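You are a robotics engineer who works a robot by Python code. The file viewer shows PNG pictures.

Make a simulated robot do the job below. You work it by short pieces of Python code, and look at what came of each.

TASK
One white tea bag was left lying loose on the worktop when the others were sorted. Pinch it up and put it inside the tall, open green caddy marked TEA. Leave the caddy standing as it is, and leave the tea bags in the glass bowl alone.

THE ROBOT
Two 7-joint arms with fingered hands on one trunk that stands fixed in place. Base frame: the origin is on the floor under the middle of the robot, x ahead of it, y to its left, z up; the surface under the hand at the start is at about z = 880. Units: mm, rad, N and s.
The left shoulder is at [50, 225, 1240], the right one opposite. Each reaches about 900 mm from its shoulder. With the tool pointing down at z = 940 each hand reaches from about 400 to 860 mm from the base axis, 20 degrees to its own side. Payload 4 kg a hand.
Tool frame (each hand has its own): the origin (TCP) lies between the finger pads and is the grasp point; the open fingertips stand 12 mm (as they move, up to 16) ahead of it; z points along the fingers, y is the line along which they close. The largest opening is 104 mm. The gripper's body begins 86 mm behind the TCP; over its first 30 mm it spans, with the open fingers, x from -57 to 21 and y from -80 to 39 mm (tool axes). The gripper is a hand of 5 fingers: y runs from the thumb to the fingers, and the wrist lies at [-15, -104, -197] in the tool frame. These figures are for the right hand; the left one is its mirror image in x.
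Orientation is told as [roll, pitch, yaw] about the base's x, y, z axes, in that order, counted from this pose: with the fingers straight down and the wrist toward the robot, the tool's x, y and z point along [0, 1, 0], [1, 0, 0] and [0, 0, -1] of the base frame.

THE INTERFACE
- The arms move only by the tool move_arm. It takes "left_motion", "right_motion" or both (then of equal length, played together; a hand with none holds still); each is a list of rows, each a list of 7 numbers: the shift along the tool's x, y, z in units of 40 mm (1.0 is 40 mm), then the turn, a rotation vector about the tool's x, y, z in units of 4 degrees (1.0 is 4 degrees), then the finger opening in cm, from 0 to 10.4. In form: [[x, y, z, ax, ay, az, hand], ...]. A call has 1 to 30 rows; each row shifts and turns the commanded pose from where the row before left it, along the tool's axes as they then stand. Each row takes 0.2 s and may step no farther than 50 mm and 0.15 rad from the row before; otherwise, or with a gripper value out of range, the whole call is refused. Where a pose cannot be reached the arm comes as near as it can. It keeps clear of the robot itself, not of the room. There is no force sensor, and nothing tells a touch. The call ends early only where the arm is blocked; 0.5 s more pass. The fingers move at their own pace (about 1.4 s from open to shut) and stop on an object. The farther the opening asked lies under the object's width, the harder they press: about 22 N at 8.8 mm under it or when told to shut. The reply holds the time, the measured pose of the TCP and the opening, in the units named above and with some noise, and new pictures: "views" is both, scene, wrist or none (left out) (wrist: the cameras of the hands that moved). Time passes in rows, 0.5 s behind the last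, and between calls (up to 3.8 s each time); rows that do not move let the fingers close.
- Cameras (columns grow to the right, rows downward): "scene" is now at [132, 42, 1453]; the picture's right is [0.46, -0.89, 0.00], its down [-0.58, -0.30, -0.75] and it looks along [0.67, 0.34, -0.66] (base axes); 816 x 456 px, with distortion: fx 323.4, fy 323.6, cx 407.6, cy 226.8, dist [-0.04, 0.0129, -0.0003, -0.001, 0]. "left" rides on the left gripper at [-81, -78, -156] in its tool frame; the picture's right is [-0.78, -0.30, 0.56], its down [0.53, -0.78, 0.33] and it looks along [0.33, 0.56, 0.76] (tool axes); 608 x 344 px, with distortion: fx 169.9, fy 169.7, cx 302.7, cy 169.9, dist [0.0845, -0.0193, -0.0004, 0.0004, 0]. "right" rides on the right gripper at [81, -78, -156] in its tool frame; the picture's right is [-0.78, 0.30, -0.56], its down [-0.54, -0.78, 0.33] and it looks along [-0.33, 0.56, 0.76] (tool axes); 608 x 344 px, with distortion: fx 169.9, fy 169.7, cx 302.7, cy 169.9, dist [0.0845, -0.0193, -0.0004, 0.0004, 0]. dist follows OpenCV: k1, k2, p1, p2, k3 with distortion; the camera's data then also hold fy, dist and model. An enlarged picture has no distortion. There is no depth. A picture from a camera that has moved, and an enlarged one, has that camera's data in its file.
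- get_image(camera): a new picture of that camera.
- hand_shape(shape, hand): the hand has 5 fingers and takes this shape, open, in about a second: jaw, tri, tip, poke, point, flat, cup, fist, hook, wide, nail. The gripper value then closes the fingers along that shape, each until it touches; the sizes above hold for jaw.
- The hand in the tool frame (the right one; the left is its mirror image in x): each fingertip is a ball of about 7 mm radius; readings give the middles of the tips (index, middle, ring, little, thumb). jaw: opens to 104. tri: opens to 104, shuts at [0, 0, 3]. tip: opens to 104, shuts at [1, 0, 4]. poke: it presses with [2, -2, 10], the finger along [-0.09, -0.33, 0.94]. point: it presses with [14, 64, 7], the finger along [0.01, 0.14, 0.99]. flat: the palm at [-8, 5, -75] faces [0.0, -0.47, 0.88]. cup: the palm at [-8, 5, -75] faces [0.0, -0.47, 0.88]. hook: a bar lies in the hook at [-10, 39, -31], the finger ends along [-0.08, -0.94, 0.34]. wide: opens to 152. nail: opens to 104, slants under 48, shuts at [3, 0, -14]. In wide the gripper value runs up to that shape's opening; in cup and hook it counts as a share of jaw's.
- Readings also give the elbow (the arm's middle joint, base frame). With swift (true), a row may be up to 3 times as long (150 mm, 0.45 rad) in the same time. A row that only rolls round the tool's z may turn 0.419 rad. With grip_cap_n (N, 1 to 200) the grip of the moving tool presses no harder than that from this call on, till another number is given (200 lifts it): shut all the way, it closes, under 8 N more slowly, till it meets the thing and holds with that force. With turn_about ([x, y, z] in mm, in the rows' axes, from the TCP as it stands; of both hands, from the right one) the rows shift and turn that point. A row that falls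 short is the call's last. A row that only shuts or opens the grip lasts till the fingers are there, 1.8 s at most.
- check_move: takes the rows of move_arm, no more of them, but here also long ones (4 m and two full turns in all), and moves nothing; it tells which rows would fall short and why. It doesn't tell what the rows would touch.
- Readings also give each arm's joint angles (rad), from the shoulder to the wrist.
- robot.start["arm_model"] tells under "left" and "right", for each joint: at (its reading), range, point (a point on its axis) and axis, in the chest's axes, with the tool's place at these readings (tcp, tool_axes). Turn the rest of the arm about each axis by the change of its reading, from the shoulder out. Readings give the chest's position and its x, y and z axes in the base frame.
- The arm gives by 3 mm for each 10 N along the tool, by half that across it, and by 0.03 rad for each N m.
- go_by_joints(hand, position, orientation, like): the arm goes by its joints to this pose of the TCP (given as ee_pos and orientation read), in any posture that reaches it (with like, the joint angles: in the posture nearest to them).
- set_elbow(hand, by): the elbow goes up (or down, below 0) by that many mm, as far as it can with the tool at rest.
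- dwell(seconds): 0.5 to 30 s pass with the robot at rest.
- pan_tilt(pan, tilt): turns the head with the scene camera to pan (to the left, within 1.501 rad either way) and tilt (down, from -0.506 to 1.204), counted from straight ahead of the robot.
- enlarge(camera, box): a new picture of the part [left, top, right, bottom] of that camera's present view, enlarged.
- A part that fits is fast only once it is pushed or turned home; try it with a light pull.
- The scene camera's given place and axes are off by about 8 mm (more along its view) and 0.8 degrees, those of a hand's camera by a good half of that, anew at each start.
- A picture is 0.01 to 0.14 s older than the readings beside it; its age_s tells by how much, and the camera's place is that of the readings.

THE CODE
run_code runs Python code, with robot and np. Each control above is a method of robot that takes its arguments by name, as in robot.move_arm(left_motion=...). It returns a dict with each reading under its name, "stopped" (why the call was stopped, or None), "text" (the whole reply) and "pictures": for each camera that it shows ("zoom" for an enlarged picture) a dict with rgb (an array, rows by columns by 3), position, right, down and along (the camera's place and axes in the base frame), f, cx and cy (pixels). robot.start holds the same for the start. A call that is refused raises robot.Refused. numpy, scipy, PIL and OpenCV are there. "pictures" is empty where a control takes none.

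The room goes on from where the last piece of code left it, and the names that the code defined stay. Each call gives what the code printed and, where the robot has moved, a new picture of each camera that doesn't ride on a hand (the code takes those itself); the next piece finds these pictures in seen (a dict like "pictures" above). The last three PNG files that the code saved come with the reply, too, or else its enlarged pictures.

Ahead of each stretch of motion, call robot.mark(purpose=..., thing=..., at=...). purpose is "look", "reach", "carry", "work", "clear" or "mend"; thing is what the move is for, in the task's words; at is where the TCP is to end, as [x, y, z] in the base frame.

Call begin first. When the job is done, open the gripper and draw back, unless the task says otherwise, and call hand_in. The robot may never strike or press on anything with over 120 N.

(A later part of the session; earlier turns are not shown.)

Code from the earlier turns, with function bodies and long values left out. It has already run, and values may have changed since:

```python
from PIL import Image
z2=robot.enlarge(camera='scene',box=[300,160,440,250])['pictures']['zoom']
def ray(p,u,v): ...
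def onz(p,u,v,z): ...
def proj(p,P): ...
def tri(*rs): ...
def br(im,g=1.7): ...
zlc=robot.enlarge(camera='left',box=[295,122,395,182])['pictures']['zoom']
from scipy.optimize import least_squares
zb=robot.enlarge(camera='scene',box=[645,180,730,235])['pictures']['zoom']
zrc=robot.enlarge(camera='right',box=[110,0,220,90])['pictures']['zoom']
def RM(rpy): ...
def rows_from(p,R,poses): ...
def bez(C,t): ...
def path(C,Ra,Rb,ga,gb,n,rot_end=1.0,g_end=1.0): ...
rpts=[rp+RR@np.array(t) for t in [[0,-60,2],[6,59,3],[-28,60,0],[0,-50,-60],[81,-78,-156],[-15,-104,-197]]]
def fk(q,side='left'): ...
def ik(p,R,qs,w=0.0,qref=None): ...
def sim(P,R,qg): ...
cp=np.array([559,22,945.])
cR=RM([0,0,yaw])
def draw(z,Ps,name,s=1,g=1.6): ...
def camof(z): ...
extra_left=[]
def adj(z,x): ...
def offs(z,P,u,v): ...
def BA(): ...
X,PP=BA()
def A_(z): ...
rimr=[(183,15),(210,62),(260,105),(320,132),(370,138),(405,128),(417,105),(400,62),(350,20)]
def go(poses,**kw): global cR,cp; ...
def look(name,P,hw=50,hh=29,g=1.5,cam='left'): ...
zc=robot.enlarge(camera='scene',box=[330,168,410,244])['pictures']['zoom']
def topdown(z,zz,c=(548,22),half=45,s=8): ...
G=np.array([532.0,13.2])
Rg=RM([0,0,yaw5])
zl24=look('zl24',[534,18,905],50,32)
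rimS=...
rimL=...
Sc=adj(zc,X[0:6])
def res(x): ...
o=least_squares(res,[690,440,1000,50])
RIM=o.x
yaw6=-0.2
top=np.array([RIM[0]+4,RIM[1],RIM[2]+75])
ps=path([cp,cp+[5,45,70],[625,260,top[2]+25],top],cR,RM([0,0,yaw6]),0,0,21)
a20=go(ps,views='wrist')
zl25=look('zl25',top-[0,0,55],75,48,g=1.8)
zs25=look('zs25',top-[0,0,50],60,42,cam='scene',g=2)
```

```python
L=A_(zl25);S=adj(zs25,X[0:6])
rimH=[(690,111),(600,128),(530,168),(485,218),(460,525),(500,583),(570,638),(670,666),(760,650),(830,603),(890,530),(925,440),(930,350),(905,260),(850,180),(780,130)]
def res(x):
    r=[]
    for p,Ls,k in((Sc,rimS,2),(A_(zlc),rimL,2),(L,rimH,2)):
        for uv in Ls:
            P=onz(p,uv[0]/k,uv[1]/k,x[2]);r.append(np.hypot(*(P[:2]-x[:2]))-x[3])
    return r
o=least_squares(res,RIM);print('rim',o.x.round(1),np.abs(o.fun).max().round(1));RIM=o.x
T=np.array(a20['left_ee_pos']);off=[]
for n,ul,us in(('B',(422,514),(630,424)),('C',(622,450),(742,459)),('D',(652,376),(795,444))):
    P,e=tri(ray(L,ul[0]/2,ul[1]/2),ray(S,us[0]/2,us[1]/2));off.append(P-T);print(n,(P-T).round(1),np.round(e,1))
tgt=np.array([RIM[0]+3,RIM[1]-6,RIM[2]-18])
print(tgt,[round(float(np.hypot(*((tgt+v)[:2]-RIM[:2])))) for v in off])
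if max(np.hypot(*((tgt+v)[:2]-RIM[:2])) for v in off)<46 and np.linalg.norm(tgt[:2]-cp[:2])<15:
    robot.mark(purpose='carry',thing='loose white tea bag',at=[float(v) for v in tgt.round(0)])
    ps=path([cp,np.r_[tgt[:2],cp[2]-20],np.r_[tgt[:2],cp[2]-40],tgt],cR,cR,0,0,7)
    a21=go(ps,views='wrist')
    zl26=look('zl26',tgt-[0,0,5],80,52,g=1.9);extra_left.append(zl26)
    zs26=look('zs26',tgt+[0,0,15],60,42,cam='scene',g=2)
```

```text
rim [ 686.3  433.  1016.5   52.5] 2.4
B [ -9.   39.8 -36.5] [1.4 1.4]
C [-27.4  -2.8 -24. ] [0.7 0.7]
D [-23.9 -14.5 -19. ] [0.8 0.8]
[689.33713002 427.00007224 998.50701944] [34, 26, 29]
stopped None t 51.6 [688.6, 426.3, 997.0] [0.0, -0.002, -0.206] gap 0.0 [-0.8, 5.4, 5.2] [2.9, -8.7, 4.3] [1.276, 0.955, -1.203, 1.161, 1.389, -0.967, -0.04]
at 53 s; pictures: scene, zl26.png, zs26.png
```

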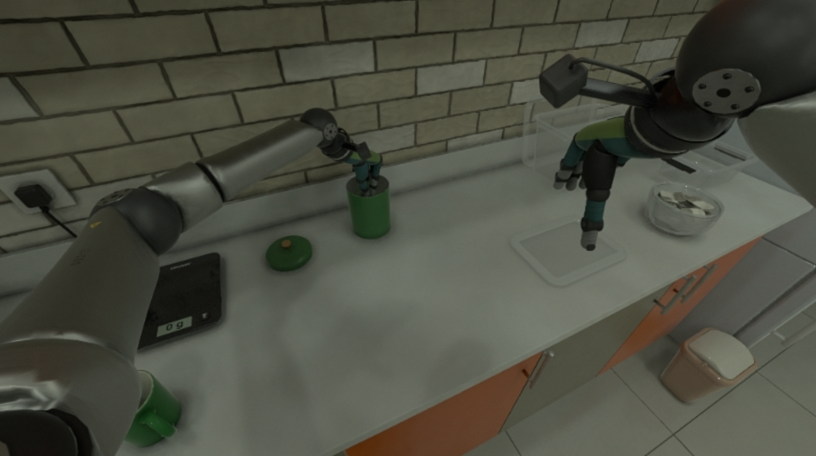

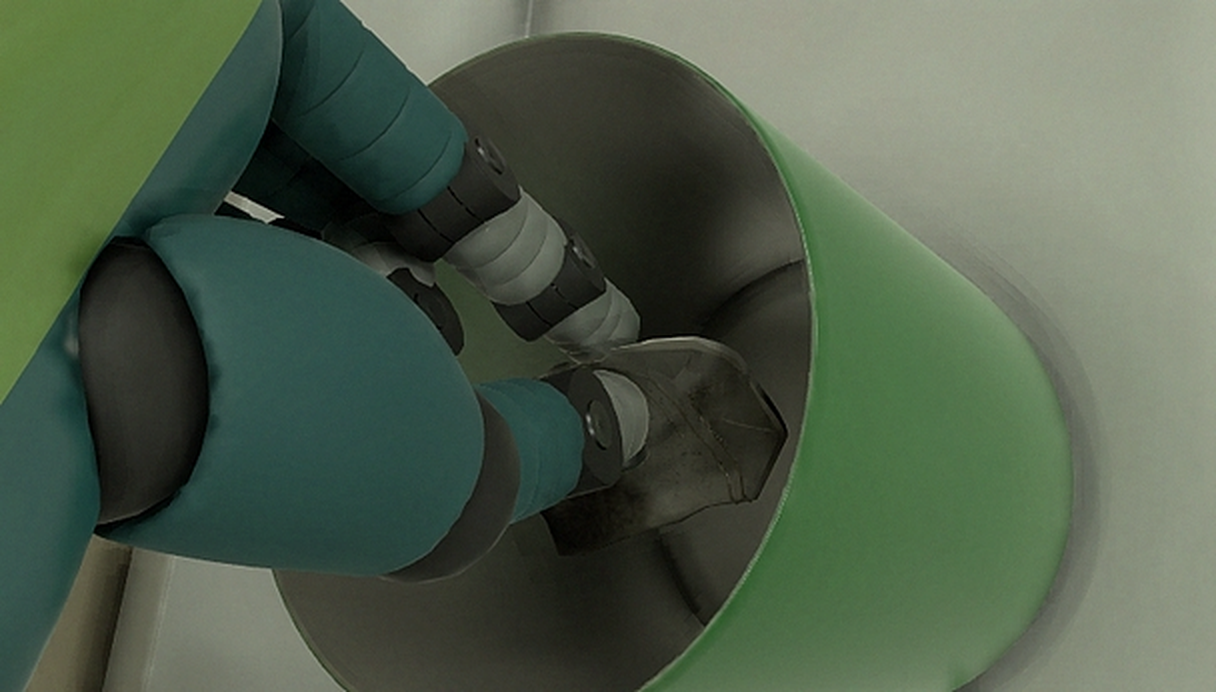

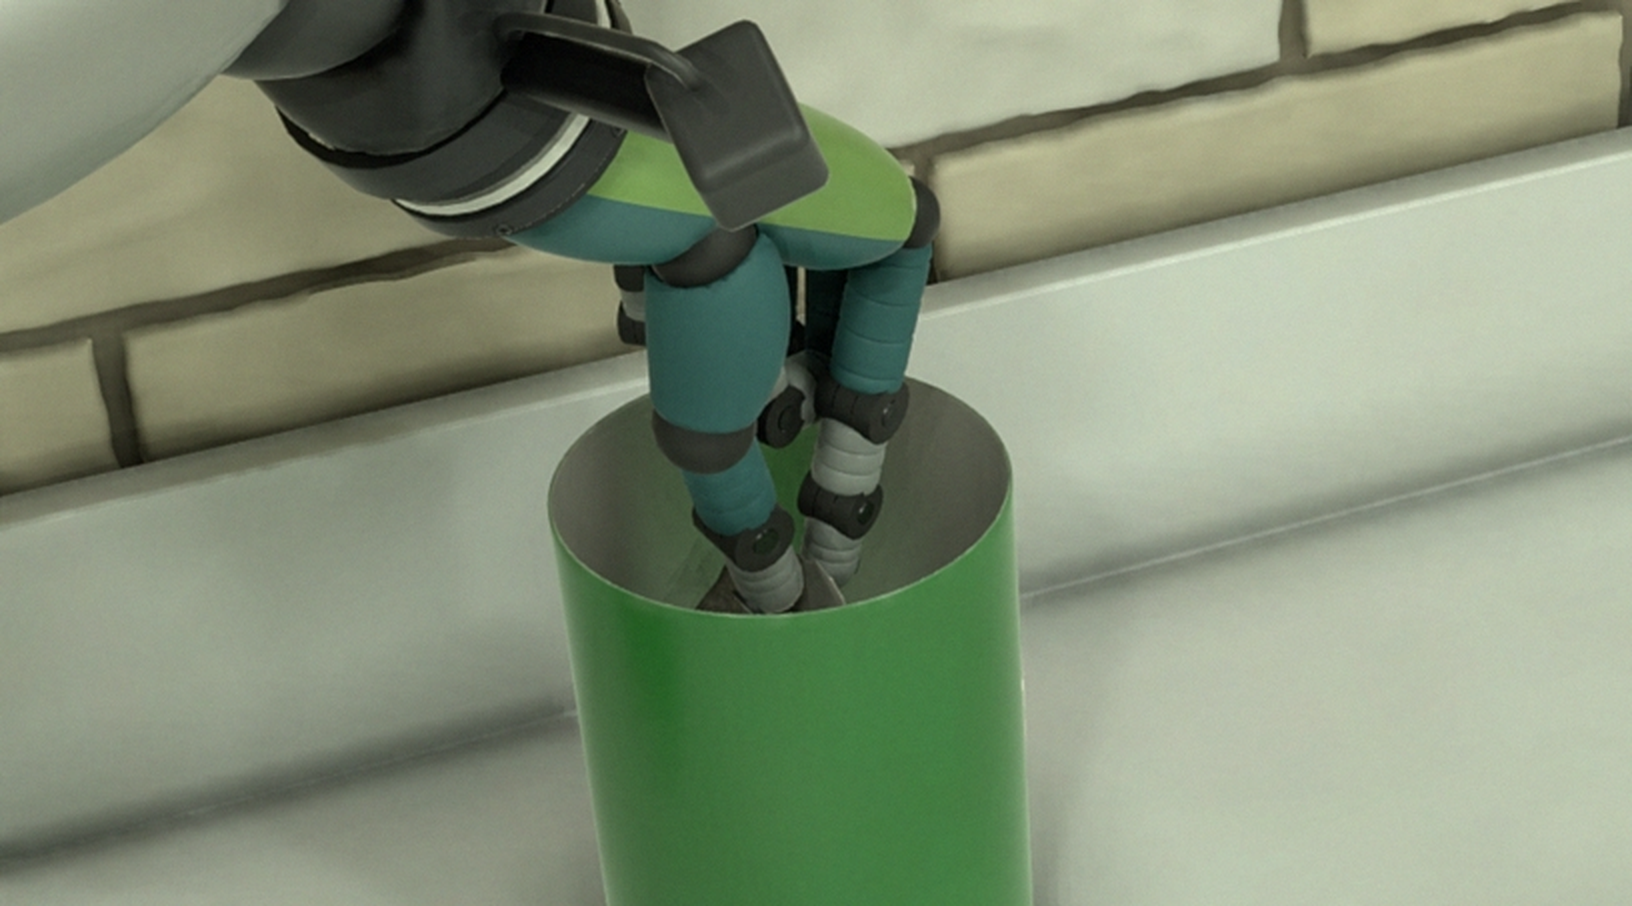

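```python
robot.mark(purpose='clear',thing='loose white tea bag',at=[float(v) for v in tgt.round(0)])
a22=go([(cp.copy(),cR,2.8)],views='wrist',grip_cap_n=200)
zl27=look('zl27',tgt-[0,0,15],70,45,g=2.2);extra_left.append(zl27)
```

```text
stopped None t 53.9 [688.5, 426.4, 997.2] [0.0, -0.002, -0.206] gap 28.6 [0.8, 20.7, 3.8] [-0.1, -22.4, 3.4] [1.276, 0.955, -1.203, 1.161, 1.389, -0.967, -0.04]
at 54 s; pictures: scene, zl27.png
```

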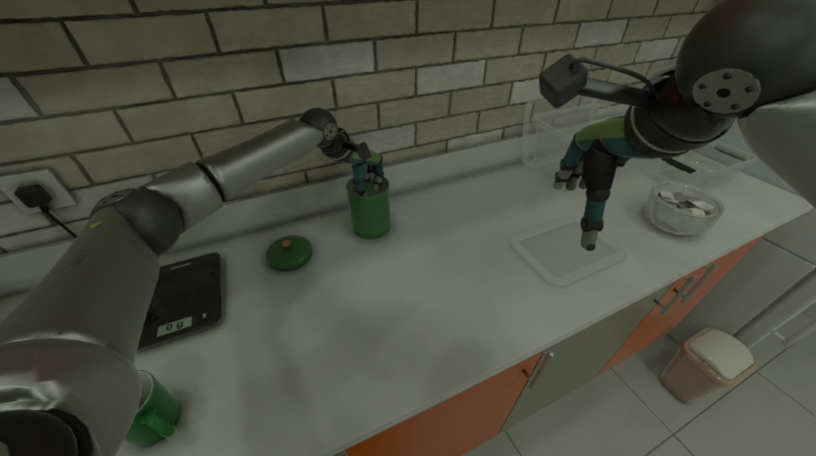

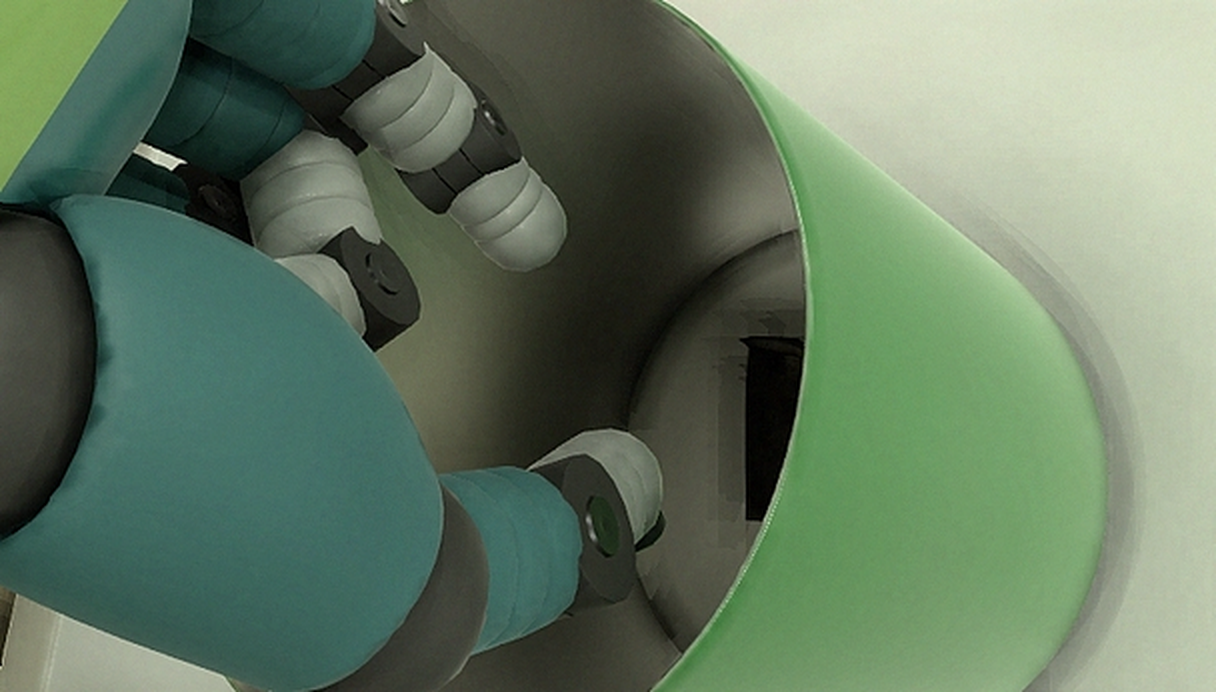

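```python
end=np.array([660.,425.,1160.])
robot.mark(purpose='clear',thing='green TEA caddy',at=[660,425,1160])
ps=path([cp,cp+[0,0,90],cp+[0,0,130],end],cR,cR,2.8,2.8,9)
ps=[(q,Qm,2.8 if q[2]<1055 else min(8.0,2.8+(q[2]-1040)*0.05)) for q,Qm,_ in ps]
a23=go(ps,views='wrist')
p=robot.get_image(camera='left')['pictures']['left'];c=proj(p,[RIM[0],RIM[1],960])
z=robot.enlarge(camera='left',box=[int(c[0]-55),int(c[1]-36),int(c[0]+55),int(c[1]+36)])['pictures']['zoom']
Image.fromarray((255*(z['rgb']/255.)**0.5).astype(np.uint8)).resize((1216,692),Image.LANCZOS).save('in.png')
zc2=robot.enlarge(camera='scene',box=[300,160,440,250])['pictures']['zoom']
zb2=robot.enlarge(camera='scene',box=[645,180,730,235])['pictures']['zoom']
Image.fromarray(np.vstack([np.hstack([br(z2['rgb']),br(zc2['rgb'])]),np.hstack([br(zb['rgb']),br(zb2['rgb'])])])).save('cmp.png')
```

```text
stopped None t 56.2 [661.8, 425.3, 1159.9] [0.0, -0.002, -0.206] gap 78.8 [0.4, 47.0, 4.3] [-0.1, -47.9, 2.4] [1.531, 0.997, -1.136, 1.25, 1.405, -1.293, 0.014]
at 56 s; pictures: scene, in.png, cmp.png
```

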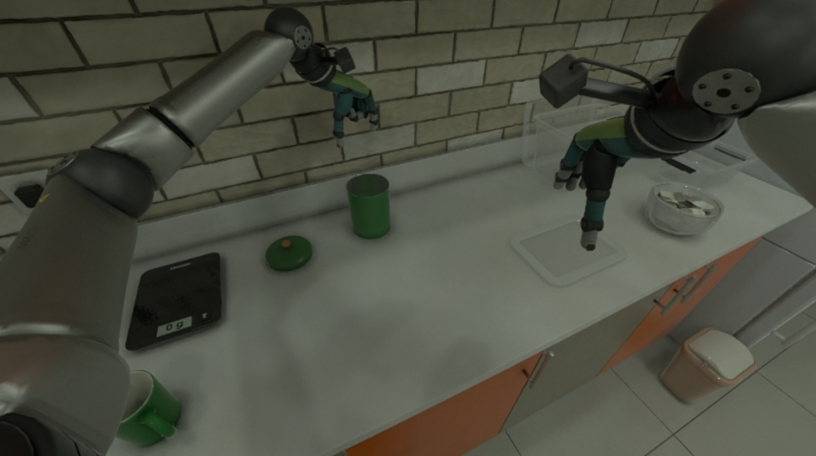

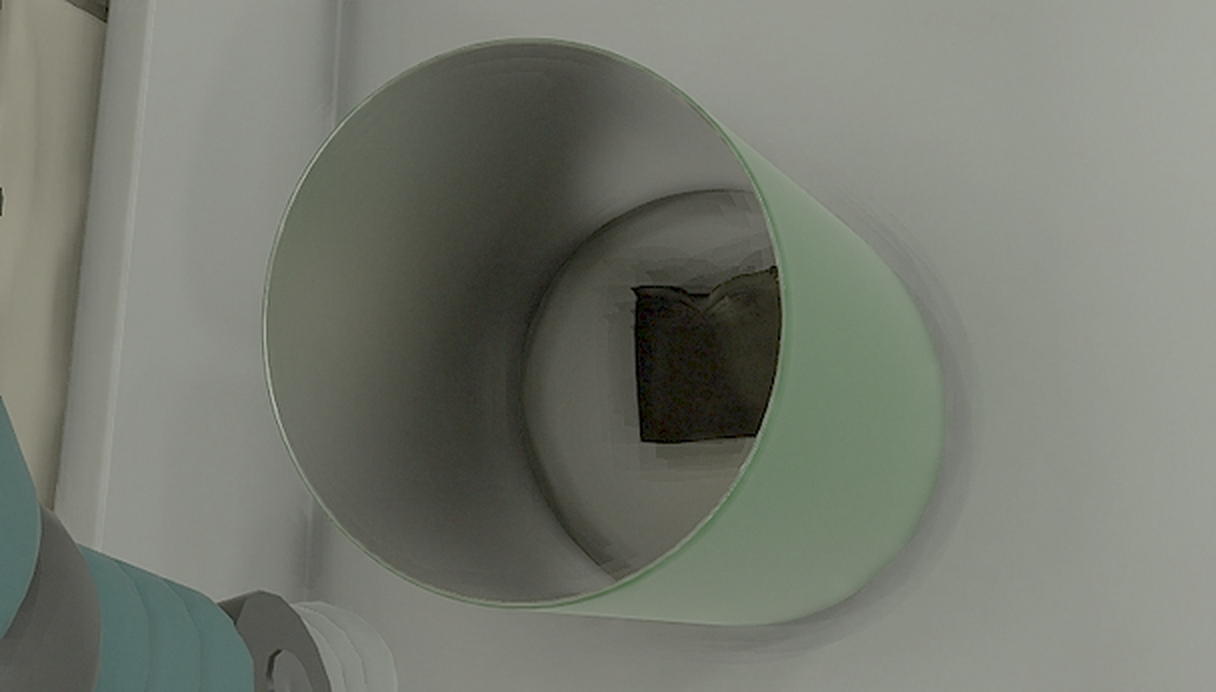

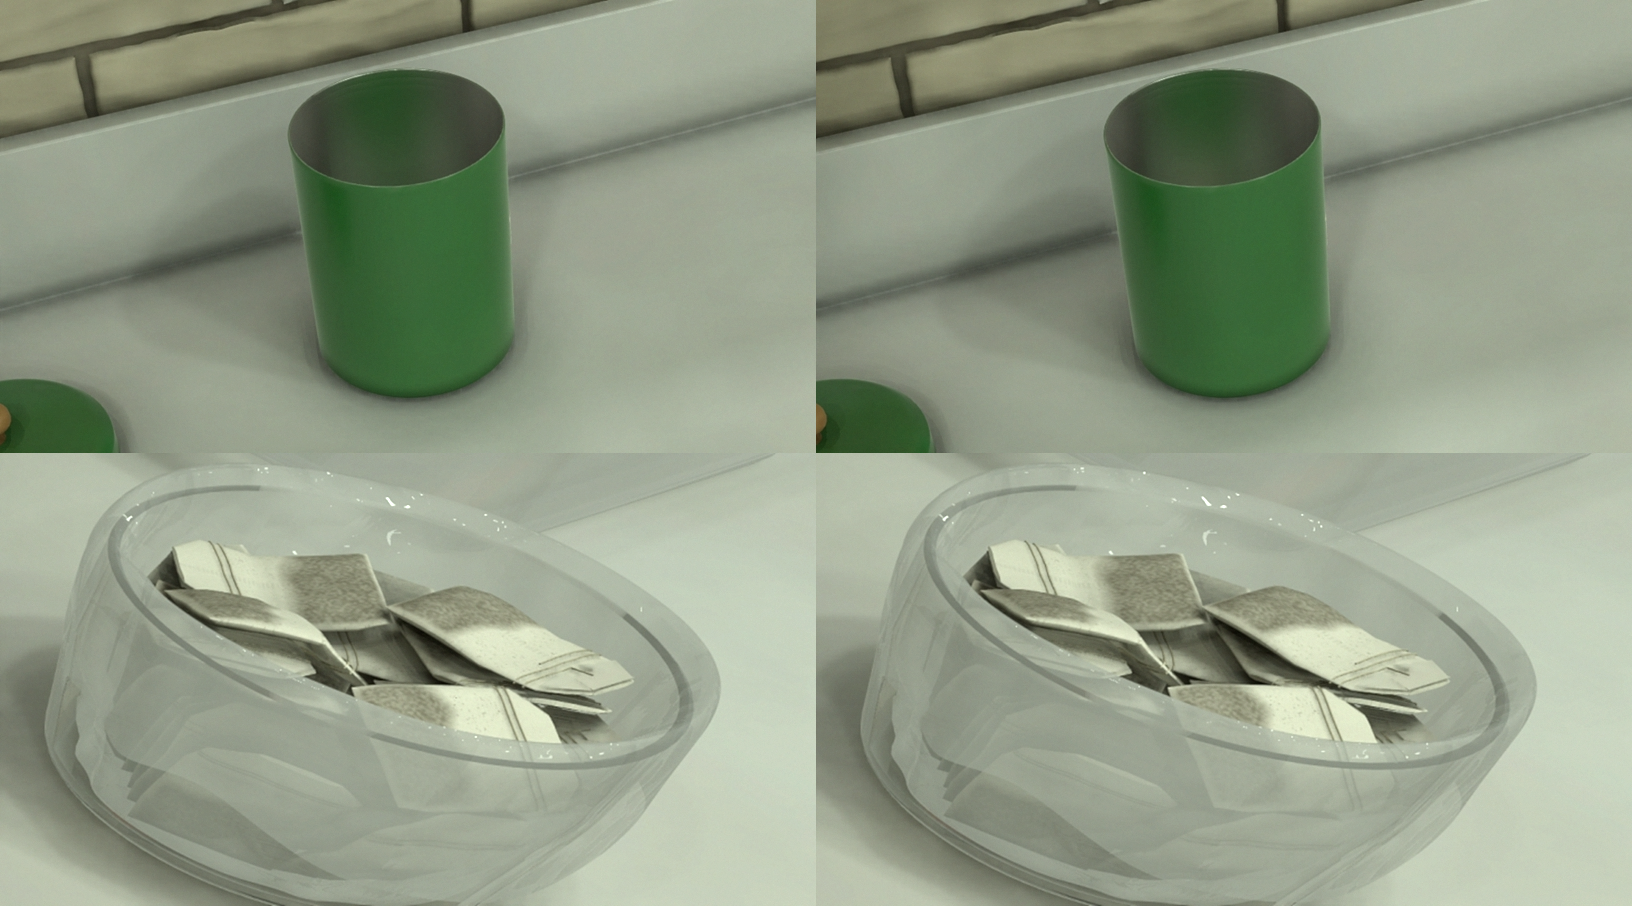

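Request:
hand_in()

```text
Handed in.
```

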